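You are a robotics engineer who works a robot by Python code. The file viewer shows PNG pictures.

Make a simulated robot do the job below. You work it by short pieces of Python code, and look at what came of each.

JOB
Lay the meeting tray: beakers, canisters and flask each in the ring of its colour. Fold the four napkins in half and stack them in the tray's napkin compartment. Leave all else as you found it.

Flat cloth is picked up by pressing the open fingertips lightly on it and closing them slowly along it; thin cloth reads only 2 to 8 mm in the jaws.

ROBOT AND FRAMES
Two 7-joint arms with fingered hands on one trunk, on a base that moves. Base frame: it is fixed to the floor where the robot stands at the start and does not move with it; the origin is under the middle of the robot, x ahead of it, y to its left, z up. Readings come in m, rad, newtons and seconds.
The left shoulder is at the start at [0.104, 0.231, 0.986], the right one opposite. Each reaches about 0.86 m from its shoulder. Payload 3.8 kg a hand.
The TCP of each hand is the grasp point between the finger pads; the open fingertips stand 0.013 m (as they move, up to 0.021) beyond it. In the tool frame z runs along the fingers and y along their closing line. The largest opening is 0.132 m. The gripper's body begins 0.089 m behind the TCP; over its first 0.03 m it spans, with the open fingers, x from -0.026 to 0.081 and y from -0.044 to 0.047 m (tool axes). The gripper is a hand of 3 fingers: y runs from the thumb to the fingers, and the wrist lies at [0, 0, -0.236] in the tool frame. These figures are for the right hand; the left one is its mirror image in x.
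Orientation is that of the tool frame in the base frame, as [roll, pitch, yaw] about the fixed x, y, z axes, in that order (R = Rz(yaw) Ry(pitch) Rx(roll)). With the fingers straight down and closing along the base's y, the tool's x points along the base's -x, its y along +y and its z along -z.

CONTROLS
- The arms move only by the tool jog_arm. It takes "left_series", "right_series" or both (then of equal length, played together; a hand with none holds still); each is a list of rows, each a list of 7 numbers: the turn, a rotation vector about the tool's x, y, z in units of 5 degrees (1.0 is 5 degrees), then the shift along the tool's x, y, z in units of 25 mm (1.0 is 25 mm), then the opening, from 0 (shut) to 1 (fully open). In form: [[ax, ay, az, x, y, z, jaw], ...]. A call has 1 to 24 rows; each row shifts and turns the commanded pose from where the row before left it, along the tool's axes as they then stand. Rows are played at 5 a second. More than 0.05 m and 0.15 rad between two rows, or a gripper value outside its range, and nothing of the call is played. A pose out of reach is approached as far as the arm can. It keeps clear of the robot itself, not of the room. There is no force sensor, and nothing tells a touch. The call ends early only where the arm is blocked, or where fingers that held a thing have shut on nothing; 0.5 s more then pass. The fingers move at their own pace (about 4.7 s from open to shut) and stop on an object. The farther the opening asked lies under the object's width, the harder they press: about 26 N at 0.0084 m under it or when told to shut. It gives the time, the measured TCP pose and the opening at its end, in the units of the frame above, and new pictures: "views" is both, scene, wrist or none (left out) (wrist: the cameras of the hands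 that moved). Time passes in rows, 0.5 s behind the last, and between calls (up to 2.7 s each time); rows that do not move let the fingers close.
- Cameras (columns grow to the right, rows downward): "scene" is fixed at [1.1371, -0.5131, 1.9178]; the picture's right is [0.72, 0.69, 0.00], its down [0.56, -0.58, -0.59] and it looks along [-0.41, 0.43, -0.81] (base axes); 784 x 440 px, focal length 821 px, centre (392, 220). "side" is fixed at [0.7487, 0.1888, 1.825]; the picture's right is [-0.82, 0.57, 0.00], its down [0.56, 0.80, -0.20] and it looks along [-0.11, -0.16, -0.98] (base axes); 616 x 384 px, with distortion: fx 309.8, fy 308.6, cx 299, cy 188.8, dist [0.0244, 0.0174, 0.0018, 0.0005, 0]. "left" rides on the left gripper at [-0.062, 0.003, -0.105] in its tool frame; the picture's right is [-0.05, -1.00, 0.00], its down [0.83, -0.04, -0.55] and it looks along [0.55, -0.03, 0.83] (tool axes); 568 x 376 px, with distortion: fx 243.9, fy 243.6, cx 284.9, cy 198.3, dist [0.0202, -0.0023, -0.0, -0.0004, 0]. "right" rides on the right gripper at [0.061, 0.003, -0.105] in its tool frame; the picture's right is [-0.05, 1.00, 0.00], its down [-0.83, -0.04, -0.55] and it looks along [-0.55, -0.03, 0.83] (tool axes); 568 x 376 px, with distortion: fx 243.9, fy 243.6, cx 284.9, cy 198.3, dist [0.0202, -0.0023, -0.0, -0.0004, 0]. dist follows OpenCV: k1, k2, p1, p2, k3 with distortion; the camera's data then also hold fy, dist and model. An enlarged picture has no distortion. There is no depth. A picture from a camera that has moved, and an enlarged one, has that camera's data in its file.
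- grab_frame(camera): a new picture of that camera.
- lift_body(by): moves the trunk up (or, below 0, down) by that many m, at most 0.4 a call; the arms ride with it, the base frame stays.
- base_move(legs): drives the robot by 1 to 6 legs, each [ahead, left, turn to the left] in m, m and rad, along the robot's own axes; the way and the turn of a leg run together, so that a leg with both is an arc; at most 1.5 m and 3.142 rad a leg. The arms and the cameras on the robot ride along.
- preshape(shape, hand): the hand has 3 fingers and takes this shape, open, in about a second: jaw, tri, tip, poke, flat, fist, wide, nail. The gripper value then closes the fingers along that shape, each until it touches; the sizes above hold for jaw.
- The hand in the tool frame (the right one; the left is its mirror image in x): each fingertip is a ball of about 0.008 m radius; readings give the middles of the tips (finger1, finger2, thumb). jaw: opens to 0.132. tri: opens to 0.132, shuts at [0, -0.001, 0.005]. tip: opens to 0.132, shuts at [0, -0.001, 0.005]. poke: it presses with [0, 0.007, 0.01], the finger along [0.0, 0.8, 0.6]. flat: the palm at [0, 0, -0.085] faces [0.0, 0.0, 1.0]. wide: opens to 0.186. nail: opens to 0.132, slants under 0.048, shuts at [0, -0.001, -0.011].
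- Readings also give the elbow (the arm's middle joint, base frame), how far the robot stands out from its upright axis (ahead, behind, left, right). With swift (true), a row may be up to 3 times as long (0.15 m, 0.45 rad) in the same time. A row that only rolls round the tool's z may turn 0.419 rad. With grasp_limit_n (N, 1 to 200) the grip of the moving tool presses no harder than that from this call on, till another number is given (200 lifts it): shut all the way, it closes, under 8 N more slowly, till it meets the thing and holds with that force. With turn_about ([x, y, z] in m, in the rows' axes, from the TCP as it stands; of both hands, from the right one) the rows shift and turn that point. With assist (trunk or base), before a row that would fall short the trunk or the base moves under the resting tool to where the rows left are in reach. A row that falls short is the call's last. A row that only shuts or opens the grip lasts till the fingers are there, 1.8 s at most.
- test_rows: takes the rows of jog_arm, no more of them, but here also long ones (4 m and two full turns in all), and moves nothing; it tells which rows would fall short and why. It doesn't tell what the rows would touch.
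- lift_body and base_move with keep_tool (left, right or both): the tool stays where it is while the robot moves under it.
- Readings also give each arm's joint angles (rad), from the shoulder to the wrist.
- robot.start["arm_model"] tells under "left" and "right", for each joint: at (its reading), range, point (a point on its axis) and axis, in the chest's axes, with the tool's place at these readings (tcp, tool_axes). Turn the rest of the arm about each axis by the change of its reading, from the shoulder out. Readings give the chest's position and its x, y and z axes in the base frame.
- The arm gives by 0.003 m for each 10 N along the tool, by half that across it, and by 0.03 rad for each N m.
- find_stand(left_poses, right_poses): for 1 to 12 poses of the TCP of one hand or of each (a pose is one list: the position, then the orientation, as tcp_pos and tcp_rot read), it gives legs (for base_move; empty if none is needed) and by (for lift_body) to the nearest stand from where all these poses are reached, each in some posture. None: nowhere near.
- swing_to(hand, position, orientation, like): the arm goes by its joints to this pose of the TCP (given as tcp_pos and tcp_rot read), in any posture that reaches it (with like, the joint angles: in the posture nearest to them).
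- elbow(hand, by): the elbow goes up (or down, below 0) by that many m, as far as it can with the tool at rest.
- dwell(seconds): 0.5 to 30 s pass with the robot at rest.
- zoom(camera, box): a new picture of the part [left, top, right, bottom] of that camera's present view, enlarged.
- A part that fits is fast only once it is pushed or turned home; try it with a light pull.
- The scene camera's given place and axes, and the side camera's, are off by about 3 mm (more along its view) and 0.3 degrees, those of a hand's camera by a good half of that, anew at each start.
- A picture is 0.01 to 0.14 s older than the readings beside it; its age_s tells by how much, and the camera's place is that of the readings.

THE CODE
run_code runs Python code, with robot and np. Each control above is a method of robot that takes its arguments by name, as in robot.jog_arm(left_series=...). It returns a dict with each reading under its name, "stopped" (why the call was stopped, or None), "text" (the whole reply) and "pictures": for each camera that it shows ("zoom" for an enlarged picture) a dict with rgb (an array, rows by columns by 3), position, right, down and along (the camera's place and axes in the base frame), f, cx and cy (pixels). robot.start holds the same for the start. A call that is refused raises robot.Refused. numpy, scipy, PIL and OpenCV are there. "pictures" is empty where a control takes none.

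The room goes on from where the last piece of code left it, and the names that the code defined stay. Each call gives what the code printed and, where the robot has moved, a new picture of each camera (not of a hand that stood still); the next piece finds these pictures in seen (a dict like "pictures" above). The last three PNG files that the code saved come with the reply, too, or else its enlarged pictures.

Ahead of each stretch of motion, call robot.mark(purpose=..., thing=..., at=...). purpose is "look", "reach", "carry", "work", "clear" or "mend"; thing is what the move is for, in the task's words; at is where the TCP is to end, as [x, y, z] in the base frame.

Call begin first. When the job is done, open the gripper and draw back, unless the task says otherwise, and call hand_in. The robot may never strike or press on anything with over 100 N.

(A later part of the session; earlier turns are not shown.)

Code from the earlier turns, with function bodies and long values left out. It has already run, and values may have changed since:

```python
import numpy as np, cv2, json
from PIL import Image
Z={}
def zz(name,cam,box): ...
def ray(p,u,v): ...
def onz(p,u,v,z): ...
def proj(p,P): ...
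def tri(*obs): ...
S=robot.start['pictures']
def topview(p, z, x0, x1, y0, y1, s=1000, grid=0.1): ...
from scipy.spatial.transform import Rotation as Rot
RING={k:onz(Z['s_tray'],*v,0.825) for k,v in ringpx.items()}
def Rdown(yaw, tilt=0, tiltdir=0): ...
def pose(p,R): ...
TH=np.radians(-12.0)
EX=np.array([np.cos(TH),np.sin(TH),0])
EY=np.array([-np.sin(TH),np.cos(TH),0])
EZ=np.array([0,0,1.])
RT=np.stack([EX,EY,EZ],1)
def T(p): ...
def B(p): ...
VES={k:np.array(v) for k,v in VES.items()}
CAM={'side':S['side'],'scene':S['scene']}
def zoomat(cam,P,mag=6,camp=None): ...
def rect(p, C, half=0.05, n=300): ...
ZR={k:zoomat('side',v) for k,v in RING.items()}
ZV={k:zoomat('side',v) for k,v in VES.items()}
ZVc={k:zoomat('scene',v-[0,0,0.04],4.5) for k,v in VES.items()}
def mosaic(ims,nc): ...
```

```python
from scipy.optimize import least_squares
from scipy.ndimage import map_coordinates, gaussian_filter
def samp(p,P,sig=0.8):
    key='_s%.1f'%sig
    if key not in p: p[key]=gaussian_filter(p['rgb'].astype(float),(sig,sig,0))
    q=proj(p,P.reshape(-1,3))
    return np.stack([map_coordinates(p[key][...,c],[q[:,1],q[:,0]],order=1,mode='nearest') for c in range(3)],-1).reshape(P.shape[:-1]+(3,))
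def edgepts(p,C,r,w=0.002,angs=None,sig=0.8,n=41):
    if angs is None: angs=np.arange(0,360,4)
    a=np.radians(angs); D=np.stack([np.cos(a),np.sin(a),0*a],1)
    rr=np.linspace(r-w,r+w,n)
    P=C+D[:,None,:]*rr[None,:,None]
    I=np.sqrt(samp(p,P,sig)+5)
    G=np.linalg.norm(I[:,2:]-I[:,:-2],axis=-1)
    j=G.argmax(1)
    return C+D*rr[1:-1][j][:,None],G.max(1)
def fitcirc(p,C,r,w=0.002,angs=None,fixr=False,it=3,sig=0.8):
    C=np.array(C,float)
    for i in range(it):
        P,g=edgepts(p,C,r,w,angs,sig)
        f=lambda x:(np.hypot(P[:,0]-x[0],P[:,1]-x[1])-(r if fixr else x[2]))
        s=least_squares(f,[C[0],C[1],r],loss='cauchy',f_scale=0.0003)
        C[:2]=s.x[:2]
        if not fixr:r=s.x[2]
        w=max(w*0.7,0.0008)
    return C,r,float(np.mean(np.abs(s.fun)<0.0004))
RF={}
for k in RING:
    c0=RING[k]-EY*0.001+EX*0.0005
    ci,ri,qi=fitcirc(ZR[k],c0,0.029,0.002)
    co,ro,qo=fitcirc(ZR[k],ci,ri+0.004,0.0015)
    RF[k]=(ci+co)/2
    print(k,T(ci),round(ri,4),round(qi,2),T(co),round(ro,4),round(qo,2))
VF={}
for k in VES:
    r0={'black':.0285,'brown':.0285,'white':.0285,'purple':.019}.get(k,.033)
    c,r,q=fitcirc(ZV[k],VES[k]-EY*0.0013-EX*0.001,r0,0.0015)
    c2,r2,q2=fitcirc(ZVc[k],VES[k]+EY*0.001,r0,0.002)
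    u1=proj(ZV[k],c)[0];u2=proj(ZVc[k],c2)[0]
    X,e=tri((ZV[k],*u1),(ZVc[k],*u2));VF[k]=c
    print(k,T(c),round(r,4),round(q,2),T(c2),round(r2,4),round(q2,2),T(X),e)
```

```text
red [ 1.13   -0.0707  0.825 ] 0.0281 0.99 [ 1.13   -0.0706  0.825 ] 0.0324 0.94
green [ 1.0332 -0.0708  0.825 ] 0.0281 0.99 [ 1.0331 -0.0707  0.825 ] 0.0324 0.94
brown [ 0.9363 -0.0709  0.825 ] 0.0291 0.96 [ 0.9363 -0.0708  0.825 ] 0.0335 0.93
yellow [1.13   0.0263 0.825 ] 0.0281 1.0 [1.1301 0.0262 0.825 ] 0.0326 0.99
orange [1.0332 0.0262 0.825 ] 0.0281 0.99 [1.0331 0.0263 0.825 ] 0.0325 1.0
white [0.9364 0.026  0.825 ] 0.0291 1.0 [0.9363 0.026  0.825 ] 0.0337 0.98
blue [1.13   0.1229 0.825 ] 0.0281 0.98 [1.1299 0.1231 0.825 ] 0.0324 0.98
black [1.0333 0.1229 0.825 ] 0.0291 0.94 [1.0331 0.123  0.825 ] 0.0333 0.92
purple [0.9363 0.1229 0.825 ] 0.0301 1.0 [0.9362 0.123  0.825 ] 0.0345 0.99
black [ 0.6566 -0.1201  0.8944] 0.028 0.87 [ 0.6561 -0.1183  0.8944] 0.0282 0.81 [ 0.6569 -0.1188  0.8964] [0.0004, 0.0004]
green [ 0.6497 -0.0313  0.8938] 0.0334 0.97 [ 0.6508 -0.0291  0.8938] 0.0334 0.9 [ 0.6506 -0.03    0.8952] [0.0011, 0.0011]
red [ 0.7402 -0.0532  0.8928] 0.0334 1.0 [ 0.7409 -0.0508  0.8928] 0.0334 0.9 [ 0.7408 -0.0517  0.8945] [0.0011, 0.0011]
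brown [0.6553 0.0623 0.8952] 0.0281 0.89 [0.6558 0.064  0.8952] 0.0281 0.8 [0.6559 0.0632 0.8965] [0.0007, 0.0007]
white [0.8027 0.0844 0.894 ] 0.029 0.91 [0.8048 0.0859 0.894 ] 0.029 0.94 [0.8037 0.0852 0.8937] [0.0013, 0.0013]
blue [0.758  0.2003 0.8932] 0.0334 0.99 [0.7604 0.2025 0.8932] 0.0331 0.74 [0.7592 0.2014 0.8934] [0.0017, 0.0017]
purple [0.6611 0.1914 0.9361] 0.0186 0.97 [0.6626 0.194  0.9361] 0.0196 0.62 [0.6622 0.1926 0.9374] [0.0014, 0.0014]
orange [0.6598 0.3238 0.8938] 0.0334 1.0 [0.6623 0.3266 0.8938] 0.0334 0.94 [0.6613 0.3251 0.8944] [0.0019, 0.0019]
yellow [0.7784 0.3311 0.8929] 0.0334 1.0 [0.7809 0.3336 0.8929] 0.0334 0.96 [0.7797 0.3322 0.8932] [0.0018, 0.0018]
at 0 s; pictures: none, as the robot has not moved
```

```python
def sideview(p,C,z0=0.78,z1=0.96,half=0.045,s=4000):
    o=np.array(p['position']);d=C-o;d[2]=0;d/=np.linalg.norm(d);e=np.array([d[1],-d[0],0])
    uu,vv=np.meshgrid(np.arange(int(2*half*s))/s-half,z1-np.arange(int((z1-z0)*s))/s)
    P=np.array([C[0],C[1],0])+uu[...,None]*e+vv[...,None]*EZ
    q=proj(p,P.reshape(-1,3)).reshape(uu.shape+(2,)).astype(np.float32)
    im=cv2.remap(p['rgb'],q[...,0],q[...,1],cv2.INTER_CUBIC).copy()
    for z in np.arange(0.80,z1,0.02):
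        v=int((z1-z)*s);cv2.line(im,(0,v),(20,v),(255,255,255),1);cv2.putText(im,'%.2f'%z,(0,v-2),0,0.4,(255,255,0),1)
    return im,e
ims=[]
for k in('white','brown','yellow','purple'):
    C=VES[k]+EY*0.001+EX*0.0005
    im,e=sideview(ZVc[k],C);ims.append(im)
    out=[]
    for z in np.arange(0.812,0.925 if k=='purple' else 0.895,0.008):
        rr=np.linspace(0.021,0.036,76);res=[]
        for sg in(-1,1):
            P=np.array([C[0],C[1],z])+sg*rr[:,None]*e
            I=np.sqrt(samp(ZVc[k],P[None],1.0)[0]+5);G=np.linalg.norm(I[2:]-I[:-2],axis=-1);res.append(rr[1:-1][G.argmax()])
        out.append((round(float(z),3),round(float(np.mean(res)),4)))
    print(k,out)
Image.fromarray(np.hstack(ims)).save('prof.png')
```

```text
white [(0.812, 0.0252), (0.82, 0.0266), (0.828, 0.0284), (0.836, 0.028), (0.844, 0.0283), (0.852, 0.0283), (0.86, 0.0284), (0.868, 0.0287), (0.876, 0.0292), (0.884, 0.0291), (0.892, 0.0291)]
brown [(0.812, 0.0282), (0.82, 0.0227), (0.828, 0.0233), (0.836, 0.027), (0.844, 0.028), (0.852, 0.028), (0.86, 0.0281), (0.868, 0.0234), (0.876, 0.0262), (0.884, 0.0282), (0.892, 0.0284)]
yellow [(0.812, 0.0259), (0.82, 0.0271), (0.828, 0.0278), (0.836, 0.0285), (0.844, 0.0292), (0.852, 0.0299), (0.86, 0.0249), (0.868, 0.027), (0.876, 0.0317), (0.884, 0.033), (0.892, 0.0333)]
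purple [(0.812, 0.0292), (0.82, 0.0289), (0.828, 0.029), (0.836, 0.0292), (0.844, 0.0293), (0.852, 0.0292), (0.86, 0.0292), (0.868, 0.0292), (0.876, 0.0293), (0.884, 0.0292), (0.892, 0.0291), (0.9, 0.0293), (0.908, 0.0295), (0.916, 0.0298), (0.924, 0.0296)]
at 0 s; pictures: prof.png
```

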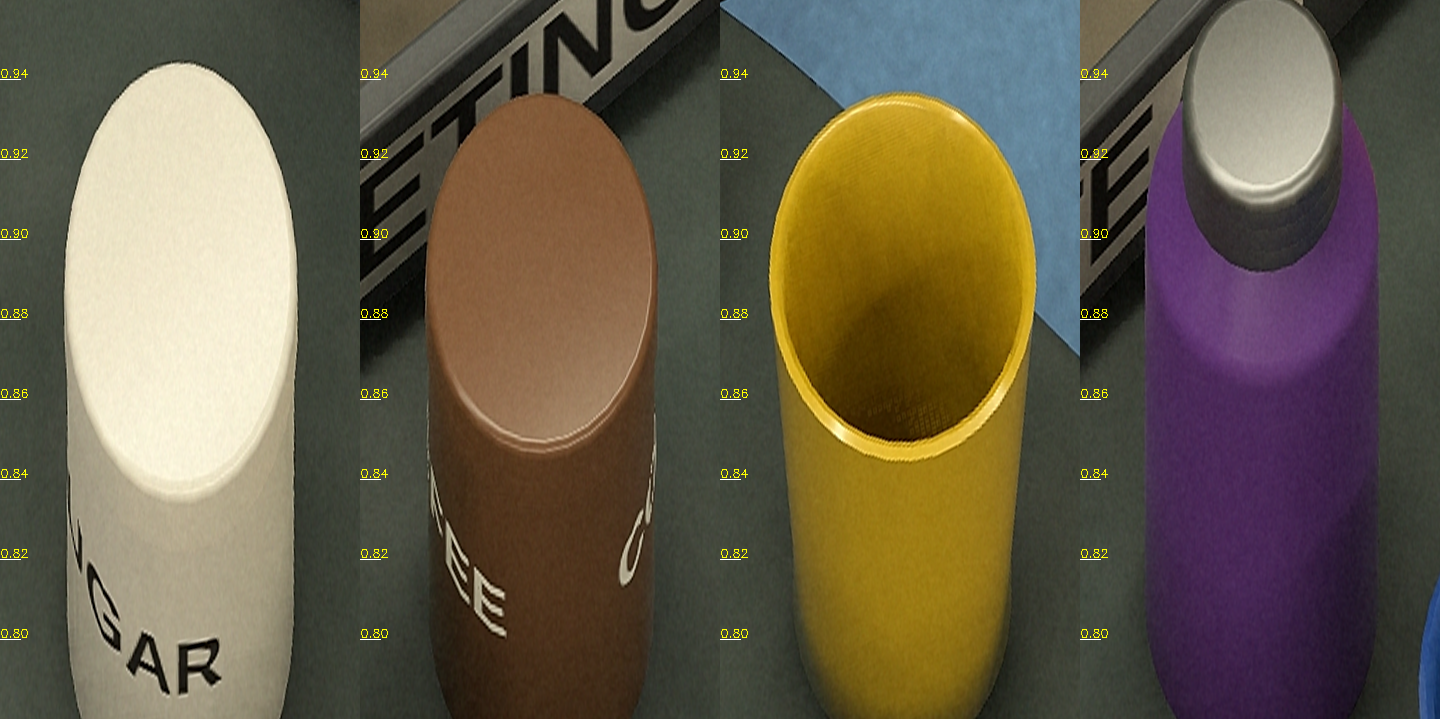

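```python
robot.mark(purpose='reach',thing='red beaker',at=[0.714,-0.204,0.875])
r=robot.lift_body(by=0.1)
print(r['text']); LAST=r
```

```text
time_s: 2.4
left_tcp_pos: [0.5249, 0.2172, 1.1136]
left_tcp_rot: [-3.138, -0.002, 3.142]
left_opening: 0.1319
left_shape: jaw
left_fingertips: [[-0.0121, 0.0739, 0.0054], [0.012, 0.0742, 0.0054], [0.0002, -0.0749, 0.0031]]
left_joint angles: [2.379, 1.171, -1.222, 1.391, -1.211, 2.012, -0.712]
left_elbow: [0.331, 0.4, 1.214]
right_tcp_pos: [0.277, -0.1185, 1.1932]
right_tcp_rot: [-3.136, -0.003, 3.136]
right_opening: 0.1319
right_shape: jaw
right_fingertips: [[0.0124, 0.0741, 0.0053], [-0.0124, 0.074, 0.0051], [-0.0001, -0.0743, 0.0045]]
right_joint angles: [2.665, 1.122, -0.972, 1.888, 2.508, -2.012, 0.148]
right_elbow: [0.2971, -0.3772, 1.2819]
trunk travel left (down, up): [-0.366, 0.115]
robot x, y, heading: [-0.0057, 0.0024, 0.001]
stands out: [0.61, 0.28, 0.47, 0.45]
chest position: [0.0436, -0.0002, 1.0643]
chest axes: [[0.8851, 0.0, -0.4654], [0.0, 1.0, 0.0], [0.4654, 0.0, 0.8851]]
at 2 s; pictures: scene, right, left, side
```

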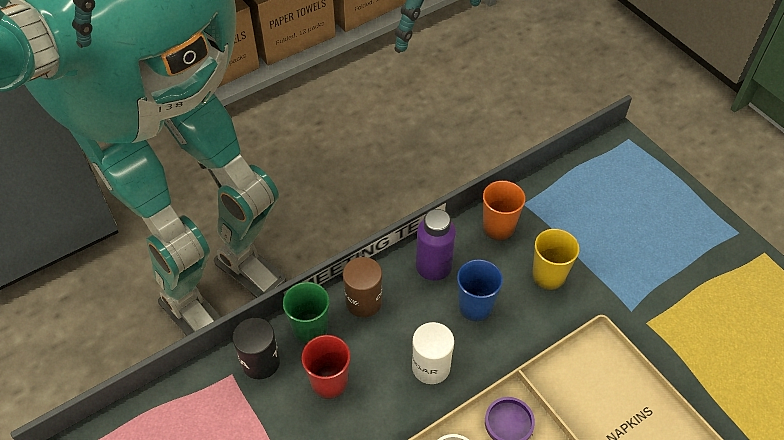

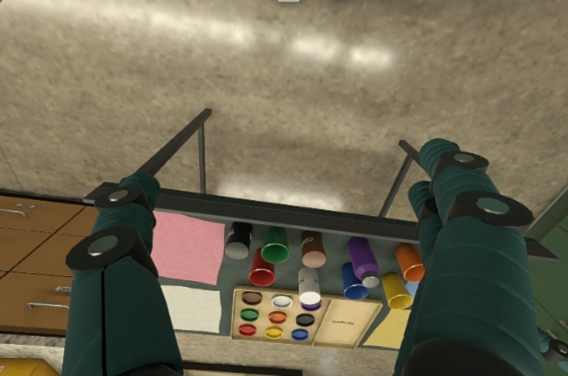

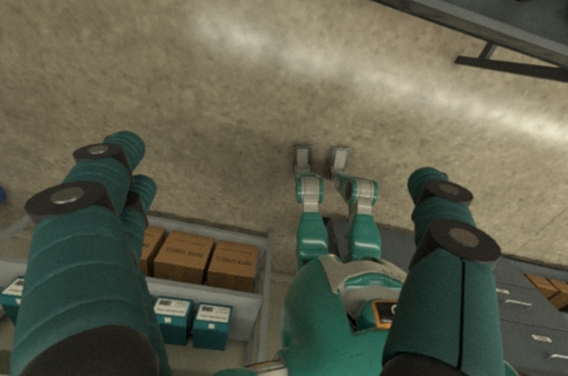

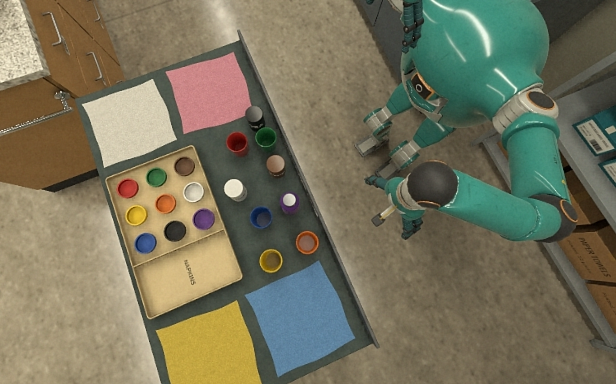

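```python
AM=robot.start['arm_model']
def Rof(r,h): return Rot.from_euler('xyz',r[h+'_tcp_rot']).as_matrix()
def Pof(r,h): return np.array(r[h+'_tcp_pos'],float)
def rod(a,t):
    K=np.array([[0,-a[2],a[1]],[a[2],0,-a[0]],[-a[1],a[0],0]]);return np.eye(3)+np.sin(t)*K+(1-np.cos(t))*K@K
for h in AM:
    m=AM[h];m['A']=[np.array(a)/np.linalg.norm(a) for a in m['axis']];m['Pn']=[np.array(a) for a in m['point']]
def fk(h,q):
    m=AM[h];R=np.eye(3);t=np.zeros(3);pts=[];axs=[]
    for i in range(7):
        pts.append(R@m['Pn'][i]+t);axs.append(R@m['A'][i])
        Ri=rod(m['A'][i],q[i]-m['at'][i]);ti=m['Pn'][i]-Ri@m['Pn'][i]
        t=R@ti+t;R=R@Ri
    return R@np.array(m['tcp'])+t,R@np.array(m['tool_axes']).T,np.array(pts),np.array(axs)
def chest(r): return np.array(r['chest position'],float),np.array(r['chest axes'],float).T
for h in('left','right'):
    p,R,pts,_=fk(h,LAST[h+'_joint angles']);c,Rc=chest(LAST)
    print(h,c+Rc@p,Pof(LAST,h),np.degrees(Rot.from_matrix((Rc@R).T@Rof(LAST,h)).magnitude()),c+Rc@pts[3],c+Rc@pts[1])
def ik(h,p,R,q0,c,Rc,it=60):
    m=AM[h];lo,hi=np.array(m['range']).T;q=np.array(q0,float);pc=Rc.T@(p-c);Rt=Rc.T@R
    for i in range(it):
        pp,RR,pts,axs=fk(h,q)
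        e=np.r_[pc-pp,0.3*Rot.from_matrix(Rt@RR.T).as_rotvec()]
        if np.linalg.norm(e)<2e-4: break
        J=np.vstack([np.cross(axs,pp-pts).T,0.3*axs.T])
        free=np.ones(7)
        for _ in range(3):
            Jf=J*free
            dq=Jf.T@np.linalg.solve(Jf@Jf.T+1e-4*np.eye(6),e)
            bad=((q+dq>hi)&(q>=hi-1e-6))|((q+dq<lo)&(q<=lo+1e-6))
            if not bad.any():break
            free[bad]=0
        dq*=min(1,0.3/max(abs(dq).max(),1e-9))
        q=np.clip(q+dq,lo,hi)
    return q,np.linalg.norm(e)
def row(p0,R0,p1,R1,jaw):
    return [float(x) for x in np.degrees(Rot.from_matrix(R0.T@R1).as_rotvec())/5]+[float(x) for x in R0.T@(p1-p0)/0.025]+[float(jaw)]
def rows_of(p0,R0,seq):
    out=[]
    for p,R,j in seq:
        out.append(row(p0,R0,p,R,j));p0,R0=p,R
    return out
def RH(yaw,tilt=0,tdir=None):
    # table axes: yaw about vertical, fingers leaning to azimuth tdir (default: along yaw)
    return RT@Rdown(yaw,tilt,yaw if tdir is None else tdir)
def virt(stand,p,R,r=None):
    # stand=(x,y,heading deg) in table axes -> the same pose as seen from the present stand
    r=r or LAST;x,y,hd=r['robot x, y, heading']
    Rs=RT@Rot.from_euler('z',stand[2],degrees=True).as_matrix();ps=B([stand[0],stand[1],0])
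    Rn=Rot.from_euler('z',hd).as_matrix()
    return Rn@Rs.T@(p-ps)+[x,y,0],Rn@Rs.T@R
def vtest(h,stand,poses,jaw=0.7):
    seq=[virt(stand,p,R)+(jaw,) for p,R in poses] if stand is not None else [(p,R,jaw) for p,R in poses]
    return robot.test_rows(**{h+'_series':rows_of(Pof(LAST,h),Rof(LAST,h),seq)})
VT={k:T(VF[k]+EY*0.0012+EX*0.0008) for k in VF}; RGT={k:T(RF[k]) for k in RF}
st=(0.37,0.2,0)
for k in('red','yellow','blue','green','orange','black','brown','white','purple'):
    a=VT[k].copy();a[2]=0.872;b=RGT[k].copy();b[2]=0.877
    up=np.array([0,0,0.11])
    r=vtest('right',st,[(B(a+up),RH(60,25)),(B(a),RH(60,25)),(B(a+up),RH(60,25)),(B(b+up),RH(20,25)),(B(b),RH(20,25))])
    print(k,r['text'])
```

```text
left [0.525  0.2176 1.114 ] [0.5249 0.2172 1.1136] 0.07068766369041281 [0.331  0.3999 1.2137] [0.0894 0.2324 1.0782]
right [ 0.2774 -0.1183  1.1932] [ 0.277  -0.1185  1.1932] 0.17893644852765256 [ 0.2974 -0.3769  1.2817] [ 0.0867 -0.2317  1.0832]
red every row is in reach
right fingertips at the last pose, as now bent (base frame): [[0.72, -0.198, 0.866], [0.741, -0.191, 0.876], [0.781, -0.335, 0.871]]
yellow every row is in reach
right fingertips at the last pose, as now bent (base frame): [[0.72, -0.101, 0.866], [0.74, -0.094, 0.877], [0.781, -0.238, 0.872]]
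blue every row is in reach
right fingertips at the last pose, as now bent (base frame): [[0.72, -0.005, 0.867], [0.74, 0.003, 0.877], [0.781, -0.141, 0.872]]
green right hand would fall short: row 1, 2, 3 (row 1: joint 4 at its end (1 is at the shoulder); short by 0.046 m and 0.209 rad; another posture of the arm reaches the last pose; with assist the robot looks for a place from which the rows are in reach)
right fingertips at the last pose, as now bent (base frame): [[0.623, -0.199, 0.866], [0.644, -0.191, 0.876], [0.684, -0.335, 0.871]]
orange every row is in reach
right fingertips at the last pose, as now bent (base frame): [[0.623, -0.102, 0.867], [0.644, -0.094, 0.877], [0.684, -0.238, 0.872]]
black right hand would fall short: row 2, 3 (row 2: joint 2, 4 at its end (1 is at the shoulder); short by 0.098 m and 0.0 rad; another posture of the arm reaches the last pose; with assist the robot looks for a place from which the rows are in reach)
right fingertips at the last pose, as now bent (base frame): [[0.623, -0.005, 0.867], [0.643, 0.002, 0.877], [0.684, -0.141, 0.872]]
brown right hand would fall short: row 1, 2, 3, 4 (row 1: joint 4, 6 at its end (1 is at the shoulder); short by 0.061 m and 0.314 rad; another posture of the arm reaches the last pose; with assist the robot looks for a place from which the rows are in reach)
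right fingertips at the last pose, as now bent (base frame): [[0.527, -0.199, 0.866], [0.547, -0.192, 0.877], [0.588, -0.335, 0.872]]
white every row is in reach
right fingertips at the last pose, as now bent (base frame): [[0.526, -0.102, 0.867], [0.547, -0.095, 0.877], [0.587, -0.238, 0.872]]
purple right hand would fall short: row 1, 2, 3 (row 1: joint 4 at its end (1 is at the shoulder); short by 0.016 m and 0.07 rad; another posture of the arm reaches the last pose; with assist the robot looks for a place from which the rows are in reach)
right fingertips at the last pose, as now bent (base frame): [[0.526, -0.005, 0.868], [0.546, 0.002, 0.878], [0.587, -0.142, 0.873]]
at 2 s; pictures: scene, side
```

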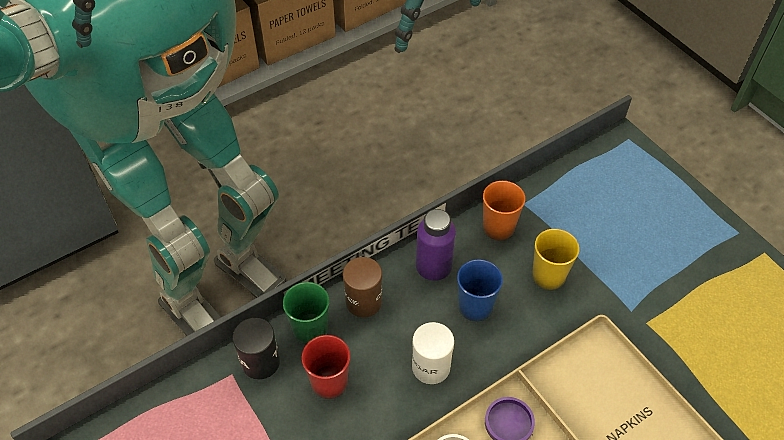

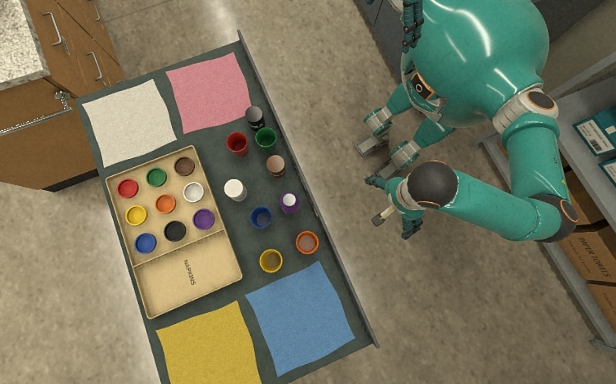

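```python
import time
VR={k:(0.029 if k in('black','brown','white','purple') else 0.0335) for k in VT}
VH={k:(0.937 if k=='purple' else 0.895) for k in VT}
def handpts(w,h='right'):
    # w: opening. points (tool frame) with radii
    P=[]
    for x,sg in((0.012,1),(-0.012,1),(0,-1)):
        a=np.array([x,sg*(w/2+0.008),0.011]);b=np.array([x,sg*(max(w/2+0.010,0.038)),-0.04]);c=np.array([x,sg*0.036,-0.09])
        for t in np.linspace(0,1,6): P.append(np.r_[a+(b-a)*t,0.009+0.004*t])
        for t in np.linspace(0,1,5)[1:]: P.append(np.r_[b+(c-b)*t,0.014])
    for x in(-0.026,0.0,0.03,0.055,0.081):
        for y in(-0.044,-0.02,0,0.02,0.047):
            if x>0.04 and abs(y)>0.03: continue
            P.append([x,y,-0.089,0.0]);P.append([x,y,-0.12,0.0])
    for z in(-0.15,-0.19,-0.236): P.append([0,0,z,0.05])
    P=np.array(P)
    if h=='left':P[:,0]*=-1
    return P
def clear(p,R,w,obs,h='right'):
    H=handpts(w,h);P=(p+H[:,:3]@R.T)@RT;best=(9,None)
    for k,c in obs.items():
        dr=np.hypot(P[:,0]-c[0],P[:,1]-c[1])-VR[k];dz=P[:,2]-VH[k]
        d=np.where((dr>0)&(dz>0),np.hypot(dr,dz),np.maximum(dr,dz))-H[:,3]
        if d.min()<best[0]:best=(d.min(),k)
    dr=np.abs(P[:,0]-0.591)-0.007;dz=P[:,2]-0.858
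    d=np.where((dr>0)&(dz>0),np.hypot(dr,dz),np.maximum(dr,dz))-H[:,3]
    if d.min()<best[0]:best=(d.min(),'rail')
    return best
ORDER=['red','blue','yellow','green','orange','black','brown','white','purple']
def obs_at(i):
    return {k:(RGT[k] if j<i else VT[k]) for j,k in enumerate(ORDER) if j!=i}
TILT={'red':22,'blue':22,'yellow':22,'green':8,'orange':8,'black':8,'brown':0,'white':0,'purple':0}
for i,k in enumerate(ORDER):
    o=obs_at(i);a=VT[k].copy();a[2]=0.875;b=RGT[k].copy();b[2]=0.88
    if k=='purple':a[2]=0.885;b[2]=0.89
    print(k,'pick ',[(y,int(1000*clear(B(a),RH(y,TILT[k]),2*VR[k]+0.02,o)[0])) for y in range(-45,136,15)])
    print(k,'place',[(y,int(1000*clear(B(b),RH(y,TILT[k]),2*VR[k]+0.012,o)[0])) for y in range(-45,91,15)])
```

```text
red pick  [(-45, 13), (-30, 14), (-15, 21), (0, 26), (15, 13), (30, 1), (45, -7), (60, -7), (75, -3), (90, -3), (105, 0), (120, 8), (135, 14)]
red place [(-45, 223), (-30, 221), (-15, 221), (0, 228), (15, 245), (30, 264), (45, 265), (60, 269), (75, 273), (90, 274)]
blue pick  [(-45, 5), (-30, 7), (-15, -7), (0, -9), (15, -9), (30, 0), (45, 0), (60, -3), (75, -3), (90, 1), (105, 4), (120, 6), (135, 14)]
blue place [(-45, 117), (-30, 109), (-15, 104), (0, 100), (15, 97), (30, 99), (45, 94), (60, 73), (75, 62), (90, 63)]
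yellow pick  [(-45, 30), (-30, 34), (-15, 32), (0, 32), (15, 32), (30, 32), (45, 23), (60, 16), (75, 16), (90, 21), (105, 21), (120, 24), (135, 31)]
yellow place [(-45, 6), (-30, 0), (-15, 0), (0, 4), (15, 3), (30, 6), (45, 14), (60, 26), (75, 37), (90, 37)]
green pick  [(-45, 9), (-30, 1), (-15, -1), (0, -3), (15, -3), (30, 4), (45, 0), (60, -3), (75, -4), (90, -4), (105, -1), (120, -1), (135, 1)]
green place [(-45, 16), (-30, 27), (-15, 40), (0, 53), (15, 52), (30, 39), (45, 27), (60, 16), (75, 8), (90, 3)]
orange pick  [(-45, 18), (-30, 29), (-15, 42), (0, 37), (15, 30), (30, 19), (45, 10), (60, 4), (75, 2), (90, 2), (105, 3), (120, 4), (135, 9)]
orange place [(-45, 16), (-30, 16), (-15, 8), (0, 4), (15, 5), (30, 13), (45, 24), (60, 16), (75, 8), (90, 4)]
black pick  [(-45, 18), (-30, 28), (-15, 40), (0, 39), (15, 28), (30, 18), (45, 10), (60, 5), (75, 3), (90, 4), (105, 4), (120, 5), (135, 9)]
black place [(-45, 18), (-30, 19), (-15, 12), (0, 8), (15, 9), (30, 15), (45, 25), (60, 19), (75, 12), (90, 8)]
brown pick  [(-45, 16), (-30, 26), (-15, 36), (0, 37), (15, 25), (30, 15), (45, 8), (60, 3), (75, 2), (90, 3), (105, 2), (120, 3), (135, 8)]
brown place [(-45, 16), (-30, 27), (-15, 39), (0, 50), (15, 50), (30, 39), (45, 28), (60, 18), (75, 10), (90, 8)]
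white pick  [(-45, 71), (-30, 71), (-15, 71), (0, 81), (15, 91), (30, 85), (45, 85), (60, 85), (75, 85), (90, 90), (105, 99), (120, 110), (135, 117)]
white place [(-45, 16), (-30, 22), (-15, 15), (0, 12), (15, 15), (30, 22), (45, 28), (60, 18), (75, 10), (90, 8)]
purple pick  [(-45, 25), (-30, 34), (-15, 45), (0, 45), (15, 34), (30, 25), (45, 18), (60, 14), (75, 13), (90, 14), (105, 13), (120, 14), (135, 18)]
purple place [(-45, 22), (-30, 23), (-15, 16), (0, 13), (15, 16), (30, 23), (45, 33), (60, 23), (75, 16), (90, 13)]
at 2 s; pictures: none, as the robot has not moved
```

```python
ORDER=['red','yellow','purple','blue','black','green','orange','brown','white']
TILT={'red':27,'blue':27,'yellow':27,'green':8,'orange':8,'black':8,'brown':0,'white':0,'purple':0}
for i,k in enumerate(ORDER):
    o=obs_at(i);a=VT[k].copy();a[2]=0.877;b=RGT[k].copy();b[2]=0.882
    if k=='purple':a[2]=0.885;b[2]=0.89
    print(k,'pick ',[(y,int(1000*clear(B(a),RH(y,TILT[k]),2*VR[k]+0.02,o)[0])) for y in range(-45,91,15)])
    print(k,'place',[(y,int(1000*clear(B(b),RH(y,TILT[k]),2*VR[k]+0.012,o)[0])) for y in range(-45,91,15)])
YAW={'red':(0,0),'yellow':(30,30),'purple':(15,15),'blue':(25,25),'black':(15,35),'green':(25,25),'orange':(20,35),'brown':(10,10),'white':(35,35)}
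for st in((0.35,0.28,0),(0.36,0.24,0),(0.34,0.22,0),(0.36,0.32,0)):
  print(st)
  for k in ORDER:
    a=VT[k].copy();a[2]=0.877;b=RGT[k].copy();b[2]=0.882
    up=np.array([0,0,0.11]);R1=RH(YAW[k][0],TILT[k]);R2=RH(YAW[k][1],TILT[k])
    r=vtest('right',st,[(B(a+up),R1),(B(a),R1),(B(a+up),R1),(B(b+up),R2),(B(b),R2)])
    print('  ',k,r['text'].split('\n')[0][:150])
```

```text
red pick  [(-45, 13), (-30, 13), (-15, 19), (0, 22), (15, 10), (30, 0), (45, -8), (60, -8), (75, -2), (90, -3)]
red place [(-45, 215), (-30, 213), (-15, 212), (0, 220), (15, 239), (30, 262), (45, 264), (60, 269), (75, 273), (90, 274)]
yellow pick  [(-45, 27), (-30, 28), (-15, 24), (0, 24), (15, 24), (30, 24), (45, 20), (60, 14), (75, 15), (90, 21)]
yellow place [(-45, 24), (-30, 14), (-15, 7), (0, 4), (15, 3), (30, 8), (45, 16), (60, 26), (75, 29), (90, 29)]
purple pick  [(-45, 12), (-30, 23), (-15, 36), (0, 40), (15, 34), (30, 25), (45, 18), (60, 14), (75, 10), (90, 5)]
purple place [(-45, 62), (-30, 71), (-15, 82), (0, 87), (15, 88), (30, 82), (45, 71), (60, 61), (75, 55), (90, 53)]
blue pick  [(-45, 26), (-30, 30), (-15, 45), (0, 37), (15, 33), (30, 29), (45, 29), (60, 35), (75, 35), (90, 24)]
blue place [(-45, 24), (-30, 14), (-15, 7), (0, 4), (15, 3), (30, 8), (45, 15), (60, 26), (75, 29), (90, 29)]
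black pick  [(-45, 8), (-30, -1), (-15, -6), (0, -3), (15, -4), (30, -1), (45, 6), (60, 5), (75, 4), (90, 4)]
black place [(-45, 18), (-30, 21), (-15, 21), (0, 21), (15, 21), (30, 21), (45, 12), (60, 7), (75, 7), (90, 8)]
green pick  [(-45, 10), (-30, 1), (-15, -1), (0, 1), (15, 1), (30, 8), (45, 1), (60, -1), (75, -2), (90, -2)]
green place [(-45, 16), (-30, 27), (-15, 40), (0, 53), (15, 52), (30, 39), (45, 27), (60, 16), (75, 8), (90, 4)]
orange pick  [(-45, 19), (-30, 30), (-15, 42), (0, 43), (15, 30), (30, 19), (45, 10), (60, 5), (75, 3), (90, 3)]
orange place [(-45, 16), (-30, 8), (-15, 6), (0, 4), (15, 6), (30, 12), (45, 20), (60, 16), (75, 8), (90, 4)]
brown pick  [(-45, 17), (-30, 26), (-15, 37), (0, 37), (15, 26), (30, 16), (45, 9), (60, 4), (75, 3), (90, 4)]
brown place [(-45, 17), (-30, 27), (-15, 39), (0, 51), (15, 50), (30, 39), (45, 28), (60, 18), (75, 11), (90, 8)]
white pick  [(-45, 48), (-30, 55), (-15, 66), (0, 78), (15, 87), (30, 84), (45, 74), (60, 67), (75, 56), (90, 49)]
white place [(-45, 17), (-30, 11), (-15, 8), (0, 11), (15, 8), (30, 11), (45, 19), (60, 18), (75, 11), (90, 8)]
(0.35, 0.28, 0)
   red right hand would fall short: row 2, 3, 4, 5 (row 2: joint 2, 4 at its end (1 is at the shoulder); short by 0.086 m and 0.0 rad; another posture of the
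   yellow every row is in reach
   purple every row is in reach
   blue every row is in reach
   black every row is in reach
   green right hand would fall short: row 2, 3, 4, 5 (row 2: joint 2, 4 at its end (1 is at the shoulder); short by 0.095 m and 0.0 rad; another posture of the
   orange every row is in reach
   brown right hand would fall short: row 2, 3 (row 2: joint 4, 6 at its end (1 is at the shoulder); short by 0.075 m and 0.017 rad; another posture of the arm
   white every row is in reach
(0.36, 0.24, 0)
   red right hand would fall short: row 2, 3, 4, 5 (row 2: joint 4 at its end (1 is at the shoulder); short by 0.093 m and 0.0 rad; another posture of the ar
   yellow every row is in reach
   purple every row is in reach
   blue every row is in reach
   black right hand would fall short: row 2, 3 (row 2: joint 2, 4 at its end (1 is at the shoulder); short by 0.071 m and 0.0 rad; another posture of the arm r
   green right hand would fall short: row 2, 3, 4, 5 (row 2: joint 4 at its end (1 is at the shoulder); short by 0.104 m and 0.0 rad; another posture of the ar
   orange every row is in reach
   brown right hand would fall short: row 2, 3 (row 2: joint 4, 6 at its end (1 is at the shoulder); short by 0.084 m and 0.0 rad; another posture of the arm r
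   white every row is in reach
(0.34, 0.22, 0)
   red right hand would fall short: row 2, 3 (row 2: joint 4 at its end (1 is at the shoulder); short by 0.107 m and 0.0 rad; another posture of the arm reac
   yellow every row is in reach
   purple every row is in reach
   blue every row is in reach
   black right hand would fall short: row 2, 3, 4, 5 (row 2: joint 2, 4 at its end (1 is at the shoulder); short by 0.048 m and 0.0 rad; another posture of the
   green right hand would fall short: row 2, 3 (row 2: joint 4, 6 at its end (1 is at the shoulder); short by 0.108 m and 0.0 rad; another posture of the arm r
   orange every row is in reach
   brown right hand would fall short: row 2 (row 2: joint 4, 6 at its end (1 is at the shoulder); short by 0.021 m and 0.0 rad; another posture of the arm reac
   white every row is in reach
(0.36, 0.32, 0)
   red right hand would fall short: row 2, 3 (row 2: joint 2, 4 at its end (1 is at the shoulder); short by 0.072 m and 0.0 rad; another posture of the arm r
   yellow every row is in reach
   purple right hand would fall short: row 2 (row 2: joint 4, 6 at its end (1 is at the shoulder); short by 0.025 m and 0.0 rad; another posture of the arm reac
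   blue right hand would fall short: row 2, 3 (row 2: joint 4, 6 at its end (1 is at the shoulder); short by 0.092 m and 0.0 rad; another posture of the arm r
   black every row is in reach
   green right hand would fall short: row 2, 3 (row 2: joint 2, 4 at its end (1 is at the shoulder); short by 0.083 m and 0.0 rad; another posture of the arm r
   orange every row is in reach
   brown right hand would fall short: row 2, 3 (row 2: joint 4 at its end (1 is at the shoulder); short by 0.092 m and 0.0 rad; another posture of the arm reac
   white every row is in reach
at 2 s; pictures: scene, side
```

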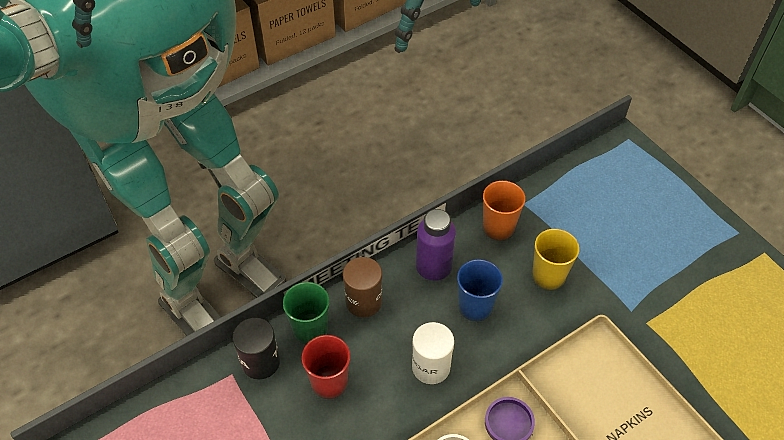

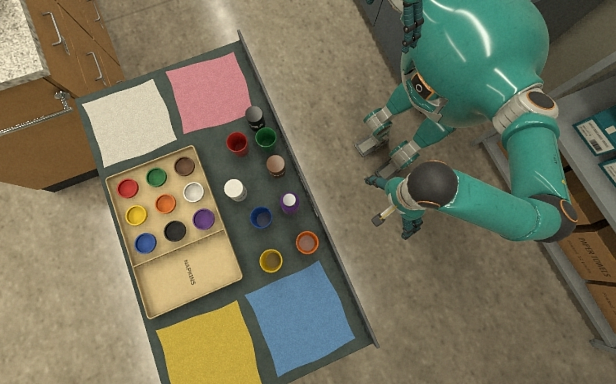

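```python
c,Rc=chest(LAST)
for q4 in(0.035,0.5,1.0,2.0,2.3,2.513):
    q=np.array(AM['right']['at']);q[3]=q4;_,_,pts,_=fk('right',q);print(q4,np.linalg.norm(pts[5]-pts[1]))
def chest_at(stand,r=None):
    r=r or LAST;x,y,hd=r['robot x, y, heading'];c,Rc=chest(r)
    Rs=RT@Rot.from_euler('z',stand[2],degrees=True).as_matrix();ps=B([stand[0],stand[1],0]);Rn=Rot.from_euler('z',hd).as_matrix()
    return Rs@Rn.T@(c-[x,y,0])+ps,Rs@Rn.T@Rc
rng=np.random.default_rng(0)
def sols(h,p,R,c,Rc,n=30):
    lo,hi=np.array(AM[h]['range']).T;out=[]
    for i in range(n):
        q,e=ik(h,p,R,rng.uniform(lo+0.2,hi-0.2),c,Rc,50)
        if e<1e-3:
            out.append((float(np.minimum(q-lo,hi-q).min()),q,T(c+Rc@fk(h,q)[2][3])))
    return sorted(out,key=lambda x:-x[0])
st=(0.36,0.2,0);cs,Rs=chest_at(st)
for nm,p,R in(('red pick',[0.741,-0.052,0.877],RH(0,22)),('red place',[1.13,-0.07,0.877],RH(0,22)),('green pick',[0.65,-0.03,0.877],RH(0,0)),('blue place',[1.13,0.123,0.877],RH(40,22))):
    print(nm)
    for m,q,e in sols('right',B(p),R,cs,Rs)[:12:2]: print('  ',round(m,2),q.round(2),e.round(2))
```

```text
0.035 0.6208979441983797
0.5 0.6153456384528034
1.0 0.5725386979019879
2.0 0.38529290689949985
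2.3 0.30805786401201146
2.513 0.2490213360165124
red pick
red place
   0.82 [ 2.13  0.92 -1.75  0.87  1.81 -1.07 -1.16] [ 0.75 -0.15  1.13]
   0.65 [ 1.84  0.86 -0.99  0.87 -1.91  1.36  1.97] [ 0.76 -0.16  1.06]
   0.54 [ 1.75  0.79 -0.69  0.86  1.   -1.47 -1.23] [ 0.76 -0.14  1.03]
   0.49 [2.   0.09 1.41 0.87 2.11 1.45 1.1 ] [0.77 0.04 1.04]
   0.44 [ 2.27  0.87 -2.12  0.87  2.13 -0.94 -1.23] [ 0.75 -0.13  1.16]
   0.4 [ 1.67  0.63 -0.25  0.86  0.6  -1.61 -1.37] [ 0.76 -0.11  1.  ]
green pick
blue place
   0.47 [ 2.15  0.53 -1.73  0.51 -1.04  1.13  1.25] [ 0.78 -0.03  1.11]
   0.47 [ 2.07  0.52 -1.37  0.5   1.75 -1.22 -1.86] [ 0.78 -0.03  1.09]
   0.47 [ 2.02  0.5  -1.13  0.5   1.53 -1.28 -1.85] [ 0.78 -0.03  1.08]
   0.47 [ 2.02  0.51 -1.15  0.5  -1.6   1.28  1.29] [ 0.78 -0.03  1.08]
   0.47 [2.21 0.07 2.01 0.5  1.69 1.3  0.74] [0.76 0.06 1.09]
   0.46 [ 1.96  0.46 -0.81  0.5   1.22 -1.36 -1.87] [ 0.78 -0.02  1.06]
at 2 s; pictures: none, as the robot has not moved
```

```python
import itertools
def shoulder(st,h='right'):
    cs,Rs=chest_at(st);return cs+Rs@AM[h]['Pn'][1]
def wd(p,R,sh): return np.linalg.norm(p-R[:,2]*0.236-sh)
GZ={k:(0.886 if k=='purple' else 0.876) for k in VT}
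def options(k,o,st):
    sh=shoulder(st);best=[]
    a=VT[k].copy();a[2]=GZ[k];b=RGT[k].copy();b[2]=GZ[k]+0.005;a=B(a);b=B(b)
    for t in range(0,31,5):
        pk=[];pl=[]
        for y in range(-60,91,10):
            R=RH(y,t)
            d=wd(a,R,sh)
            if 0.27<d<0.6:
                cl=clear(a,R,2*VR[k]+0.02,o)[0];pk.append((min(cl,0.02,(d-0.262)/2),y,cl,d))
            d=wd(b+EZ*0.03,R,sh)
            if 0.27<d<0.612:
                cl=clear(b,R,2*VR[k]+0.012,o)[0];pl.append((min(cl+0.003,0.02,(0.615-d)),y,cl,d))
        for x in pk:
            for y in pl:
                best.append((min(x[0],y[0])+0.1*(x[0]+y[0])-abs(x[1]-y[1])*4e-5-t*1e-4,t,x[1],y[1],round(x[2]*1000),round(y[2]*1000),round(x[3],3),round(y[3],3)))
    return max(best) if best else None
def evalplan(plan):
    pos={k:VT[k] for k in VT};res={}
    for st,ks in plan:
        for k in ks:
            o={j:v for j,v in pos.items() if j!=k}
            b=options(k,o,st);res[k]=b;print(st,k,None if b is None else (round(b[0],4),)+tuple(float(x) for x in b[1:]))
            pos[k]=RGT[k]
    return res
_=evalplan([((0.385,0.20,0),['yellow','orange','purple','blue','white']),((0.385,0.44,0),['red','brown','black','green'])])
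print()
_=evalplan([((0.385,0.44,0),['red','black','green']),((0.385,0.16,0),['yellow','orange','purple','blue','brown','white'])])
print()
_=evalplan([((0.385,0.14,0),['yellow','orange','purple','blue','brown','white']),((0.385,0.46,0),['red','green','black'])])
```

```text
(0.385, 0.2, 0) yellow (0.022, 20.0, 40.0, 40.0, 29.0, 233.0, 0.397, 0.595)
(0.385, 0.2, 0) orange (0.024, 0.0, 20.0, 20.0, 25.0, 48.0, 0.405, 0.564)
(0.385, 0.2, 0) purple (np.float64(0.0205), 0.0, 50.0, 50.0, 17.0, 49.0, 0.296, 0.492)
(0.385, 0.2, 0) blue (0.0186, 30.0, -10.0, 50.0, 42.0, 17.0, 0.306, 0.583)
(0.385, 0.2, 0) white (0.024, 0.0, 60.0, 60.0, 65.0, 18.0, 0.35, 0.469)
(0.385, 0.44, 0) red (np.float64(0.0074), 30.0, 0.0, 0.0, 18.0, 5.0, 0.297, 0.604)
(0.385, 0.44, 0) brown (np.float64(0.0053), 30.0, 60.0, 60.0, 6.0, 30.0, 0.273, 0.553)
(0.385, 0.44, 0) black (np.float64(0.0187), 0.0, -50.0, -50.0, 15.0, 14.0, 0.373, 0.567)
(0.385, 0.44, 0) green (np.float64(0.0118), 20.0, 30.0, 40.0, 12.0, 12.0, 0.296, 0.597)

(0.385, 0.44, 0) red (np.float64(0.0177), 30.0, 0.0, -10.0, 18.0, 209.0, 0.297, 0.597)
(0.385, 0.44, 0) black (np.float64(0.019), 0.0, -50.0, -50.0, 15.0, 155.0, 0.373, 0.567)
(0.385, 0.44, 0) green (np.float64(0.0096), 10.0, 30.0, 20.0, 8.0, 48.0, 0.293, 0.598)
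(0.385, 0.16, 0) yellow (0.0211, 25.0, 40.0, 50.0, 25.0, 20.0, 0.411, 0.592)
(0.385, 0.16, 0) orange (np.float64(0.0234), 0.0, -40.0, -40.0, 21.0, 16.0, 0.441, 0.57)
(0.385, 0.16, 0) purple (0.024, 0.0, 40.0, 40.0, 21.0, 37.0, 0.327, 0.506)
(0.385, 0.16, 0) blue (np.float64(0.0162), 25.0, 40.0, 40.0, 30.0, 12.0, 0.296, 0.594)
(0.385, 0.16, 0) brown None
(0.385, 0.16, 0) white (0.024, 0.0, 60.0, 60.0, 67.0, 18.0, 0.366, 0.476)

(0.385, 0.14, 0) yellow (0.022, 20.0, 30.0, 30.0, 37.0, 219.0, 0.451, 0.592)
(0.385, 0.14, 0) orange (0.024, 0.0, 20.0, 20.0, 25.0, 48.0, 0.459, 0.574)
(0.385, 0.14, 0) purple (0.024, 0.0, 40.0, 40.0, 21.0, 49.0, 0.344, 0.514)
(0.385, 0.14, 0) blue (0.0202, 30.0, 70.0, 50.0, 34.0, 17.0, 0.305, 0.593)
(0.385, 0.14, 0) brown (np.float64(0.0126), 30.0, -60.0, -60.0, 13.0, 43.0, 0.287, 0.422)
(0.385, 0.14, 0) white (0.024, 0.0, 60.0, 60.0, 67.0, 18.0, 0.375, 0.48)
(0.385, 0.46, 0) red (np.float64(0.0042), 30.0, -10.0, -10.0, 18.0, 2.0, 0.298, 0.606)
(0.385, 0.46, 0) green (np.float64(0.0079), 10.0, -20.0, -40.0, 8.0, 9.0, 0.279, 0.595)
(0.385, 0.46, 0) black (0.024, 0.0, -30.0, -30.0, 28.0, 18.0, 0.391, 0.57)
at 2 s; pictures: none, as the robot has not moved
```

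```python
TS=np.arange(0,31,5);YS=np.arange(-60,91,10)
RR=np.array([[RH(y,t) for y in YS] for t in TS])
CL={}
def pairclear(k,where,j,wj):
    key=(k,where,j,wj)
    if key not in CL:
        a=(VT[k] if where==0 else RGT[k]).copy();a[2]=GZ[k]+0.005*where
        o={} if j is None else {j:(VT[j] if wj==0 else RGT[j])}
        if j is not None and np.linalg.norm(o[j][:2]-a[:2])>0.22: CL[key]=np.full(RR.shape[:2],0.1)
        else: CL[key]=np.array([[clear(B(a),R,2*VR[k]+(0.02 if where==0 else 0.012),o)[0] for R in Rr] for Rr in RR])
    return CL[key]
SH0=T(shoulder((0,0,0)))
def opt(k,placed,st):
    sh=B(SH0+[st[0],st[1],0]);S_=[]
    for w in(0,1):
        cl=pairclear(k,w,None,0)
        for j in VT:
            if j!=k: cl=np.minimum(cl,pairclear(k,w,j,int(j in placed)))
        a=(VT[k] if w==0 else RGT[k]).copy();a[2]=GZ[k]+0.03*w
        d=np.linalg.norm(B(a)-RR[...,2]*0.236-sh,axis=-1)
        S_.append((np.minimum(np.minimum(cl+0.004*w,0.02),np.minimum((d-0.262)/2,0.617-d)),cl,d))
    M=np.minimum(S_[0][0][:,:,None],S_[1][0][:,None,:])+0.05*(S_[0][0][:,:,None]+S_[1][0][:,None,:])-np.abs(YS[:,None]-YS[None,:])[None]*4e-5-TS[:,None,None]*5e-5
    i=np.unravel_index(M.argmax(),M.shape)
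    return M[i],int(TS[i[0]]),int(YS[i[1]]),int(YS[i[2]]),round(S_[0][1][i[0],i[1]]*1000),round(S_[1][1][i[0],i[2]]*1000),round(S_[0][2][i[0],i[1]],3),round(S_[1][2][i[0],i[2]],3)
import random,math
from functools import lru_cache
@lru_cache(None)
def optc(k,placed,st): return opt(k,placed,st)
def score(order,n1,s1,s2):
    v=[optc(k,frozenset(order[:i]),s1 if i<n1 else s2)[0] for i,k in enumerate(order)]
    return min(v)+0.3*np.mean(v)
t0=time.time();res=[]
random.seed(1)
while time.time()-t0<45:
    order=list(VT);random.shuffle(order);n1=random.randint(2,7)
    s1=(round(random.choice(np.arange(0.28,0.41,0.02)),2),round(random.choice(np.arange(0,0.55,0.02)),2));s2=(round(random.choice(np.arange(0.28,0.41,0.02)),2),round(random.choice(np.arange(0,0.55,0.02)),2))
    cur=score(order,n1,s1,s2)
    for it in range(2500):
        o=order[:];m=n1;a=s1;b=s2;u=random.random()
        if u<0.5: x=o.pop(random.randrange(9));o.insert(random.randrange(9),x)
        elif u<0.6: m=min(8,max(1,m+random.choice((-1,1))))
        else:
            f=lambda s:(round(min(0.40,s[0]+random.choice((-0.02,0,0.02))),2),round(s[1]+random.choice((-0.04,-0.02,0,0.02,0.04)),2))
            if u<0.8:a=f(a)
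            else:b=f(b)
        sc=score(o,m,a,b)
        if sc>cur or random.random()<math.exp((sc-cur)/(0.002*(1-it/2500)**2+1e-5)): order,n1,s1,s2,cur=o,m,a,b,sc
    res.append((cur,order,n1,s1,s2))
res.sort(key=lambda x:-x[0])
for cur,order,n1,s1,s2 in res[:4]:
    print(round(cur,4),s1,s2,n1)
    for i,k in enumerate(order): print('   ',k,[float(round(x,4)) for x in optc(k,frozenset(order[:i]),s1 if i<n1 else s2)])
```

```text
0.0233 (0.4, np.float64(-0.08)) (0.36, np.float64(0.34)) 4
    brown [0.0204, 5.0, -40.0, -40.0, 19.0, 100.0, 0.419, 0.504]
    green [0.0171, 5.0, -30.0, -30.0, 16.0, 42.0, 0.328, 0.585]
    red [0.0207, 25.0, 0.0, 0.0, 30.0, 32.0, 0.302, 0.593]
    purple [0.0215, 10.0, 10.0, 10.0, 39.0, 71.0, 0.517, 0.594]
    orange [0.022, 0.0, -40.0, -40.0, 21.0, 23.0, 0.305, 0.591]
    black [0.022, 0.0, -40.0, -40.0, 21.0, 25.0, 0.307, 0.586]
    yellow [0.0205, 30.0, -40.0, -40.0, 46.0, 17.0, 0.385, 0.59]
    blue [0.0197, 30.0, -60.0, -40.0, 84.0, 20.0, 0.318, 0.597]
    white [0.022, 0.0, -40.0, -40.0, 50.0, 16.0, 0.355, 0.496]
0.0233 (0.4, np.float64(-0.08)) (0.36, np.float64(0.34)) 4
    brown [0.0204, 5.0, -40.0, -40.0, 19.0, 100.0, 0.419, 0.504]
    purple [0.0215, 10.0, 10.0, 10.0, 39.0, 71.0, 0.517, 0.594]
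    red [0.0207, 25.0, 0.0, 0.0, 24.0, 63.0, 0.302, 0.593]
    green [0.0171, 5.0, -30.0, -30.0, 16.0, 28.0, 0.328, 0.585]
    orange [0.022, 0.0, -40.0, -40.0, 21.0, 23.0, 0.305, 0.591]
    yellow [0.0205, 30.0, -40.0, -40.0, 46.0, 17.0, 0.385, 0.59]
    white [0.022, 0.0, -40.0, -40.0, 50.0, 16.0, 0.355, 0.496]
    blue [0.0197, 30.0, -60.0, -40.0, 100.0, 20.0, 0.318, 0.597]
    black [0.022, 0.0, -40.0, -40.0, 21.0, 20.0, 0.307, 0.586]
0.0233 (0.4, np.float64(-0.08)) (0.36, np.float64(0.34)) 5
    white [0.022, 0.0, -60.0, -60.0, 65.0, 100.0, 0.508, 0.563]
    purple [0.0215, 10.0, 20.0, 20.0, 32.0, 18.0, 0.511, 0.59]
    brown [0.0204, 5.0, -40.0, -40.0, 19.0, 17.0, 0.419, 0.504]
    green [0.0171, 5.0, -30.0, -30.0, 16.0, 42.0, 0.328, 0.585]
    red [0.0207, 25.0, 0.0, 0.0, 30.0, 32.0, 0.302, 0.593]
    black [0.022, 0.0, -40.0, -40.0, 21.0, 34.0, 0.307, 0.586]
    yellow [0.0205, 30.0, -40.0, -40.0, 29.0, 20.0, 0.385, 0.59]
    orange [0.022, 0.0, -40.0, -40.0, 21.0, 16.0, 0.305, 0.591]
    blue [0.0197, 30.0, -60.0, -40.0, 100.0, 20.0, 0.318, 0.597]
0.0233 (0.4, np.float64(-0.08)) (0.36, np.float64(0.34)) 5
    white [0.022, 0.0, -60.0, -60.0, 65.0, 100.0, 0.508, 0.563]
    brown [0.0204, 5.0, -40.0, -40.0, 19.0, 17.0, 0.419, 0.504]
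    purple [0.0215, 10.0, 20.0, 20.0, 32.0, 18.0, 0.511, 0.59]
    red [0.0207, 25.0, 0.0, 0.0, 24.0, 63.0, 0.302, 0.593]
    green [0.0171, 5.0, -30.0, -30.0, 16.0, 28.0, 0.328, 0.585]
    yellow [0.0205, 30.0, -40.0, -40.0, 29.0, 20.0, 0.385, 0.59]
    black [0.022, 0.0, -40.0, -40.0, 21.0, 34.0, 0.307, 0.586]
    orange [0.022, 0.0, -40.0, -40.0, 21.0, 16.0, 0.305, 0.591]
    blue [0.0197, 30.0, -60.0, -40.0, 100.0, 20.0, 0.318, 0.597]
at 2 s; pictures: none, as the robot has not moved
```

```python
for st in((0.39,-0.08,0),(0.39,-0.11,0),(0.39,-0.05,0)):
  print(st);placed=[]
  for k in('red','brown','green','purple','white'):
    o=opt(k,placed,st);placed.append(k)
    a=VT[k].copy();a[2]=GZ[k];b=RGT[k].copy();b[2]=GZ[k]+0.005
    up=np.array([0,0,0.11]);R1=RH(o[2],o[1]);R2=RH(o[3],o[1])
    r=vtest('right',st,[(B(a+up),R1),(B(a),R1),(B(a+up),R1),(B(b+up),R2),(B(b),R2)])
    print('  ',k,[float(round(x,3)) for x in o],r['text'].split('\n')[0][:150])
```

```text
(0.39, -0.08, 0)
   red [0.02, 25.0, 0.0, 10.0, 24.0, 100.0, 0.307, 0.597] every row is in reach
   brown [0.02, 5.0, -40.0, -40.0, 19.0, 100.0, 0.423, 0.512] every row is in reach
   green [0.017, 5.0, -30.0, -30.0, 16.0, 28.0, 0.332, 0.594] every row is in reach
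   purple [0.022, 10.0, 30.0, 30.0, 26.0, 71.0, 0.509, 0.595] right hand would fall short: row 1, 2, 3, 4, 5 (row 1: the arm would meet the other arm; short by 0.026 m and 0.035 rad; the last pose is in reach wit
   white [0.022, 0.0, -60.0, -60.0, 45.0, 29.0, 0.514, 0.571] right hand would fall short: row 5 (row 5: the arm would meet the other arm; short by 0.053 m and 0.0 rad; the last pose is in reach with the trunk mo
(0.39, -0.11, 0)
   red [0.018, 30.0, 0.0, 0.0, 18.0, 100.0, 0.325, 0.598] every row is in reach
   brown [0.02, 5.0, -40.0, -40.0, 19.0, 100.0, 0.451, 0.528] every row is in reach
   green [0.016, 30.0, -40.0, -40.0, 16.0, 18.0, 0.398, 0.58] right hand would fall short: row 5 (row 5: the arm would meet the other arm; short by 0.07 m and 0.0 rad; the last pose is in reach with the trunk mov
   purple [0.021, 15.0, 30.0, 30.0, 27.0, 61.0, 0.523, 0.597] right hand would fall short: row 1, 2, 3, 4, 5 (row 1: the arm would meet the other arm; short by 0.061 m and 0.07 rad; another posture of the arm rea
   white [0.022, 0.0, -60.0, -60.0, 45.0, 29.0, 0.538, 0.59] right hand would fall short: row 4, 5 (row 4: the arm would meet the other arm; short by 0.087 m and 0.0 rad; the last pose is in reach with the trunk
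(0.39, -0.05, 0)
   red [0.018, 25.0, -10.0, -10.0, 23.0, 100.0, 0.297, 0.598] every row is in reach
   brown [0.02, 5.0, -40.0, -40.0, 19.0, 100.0, 0.395, 0.498] every row is in reach
   green [0.017, 5.0, -30.0, -30.0, 16.0, 28.0, 0.306, 0.582] every row is in reach
   purple [0.022, 5.0, 20.0, 20.0, 32.0, 80.0, 0.498, 0.596] right hand would fall short: row 4, 5 (row 4: the arm would meet the other arm; short by 0.068 m and 0.0 rad; the last pose is in reach with the trunk
   white [0.022, 0.0, -60.0, -60.0, 45.0, 29.0, 0.491, 0.554] every row is in reach
at 2 s; pictures: scene, side
```

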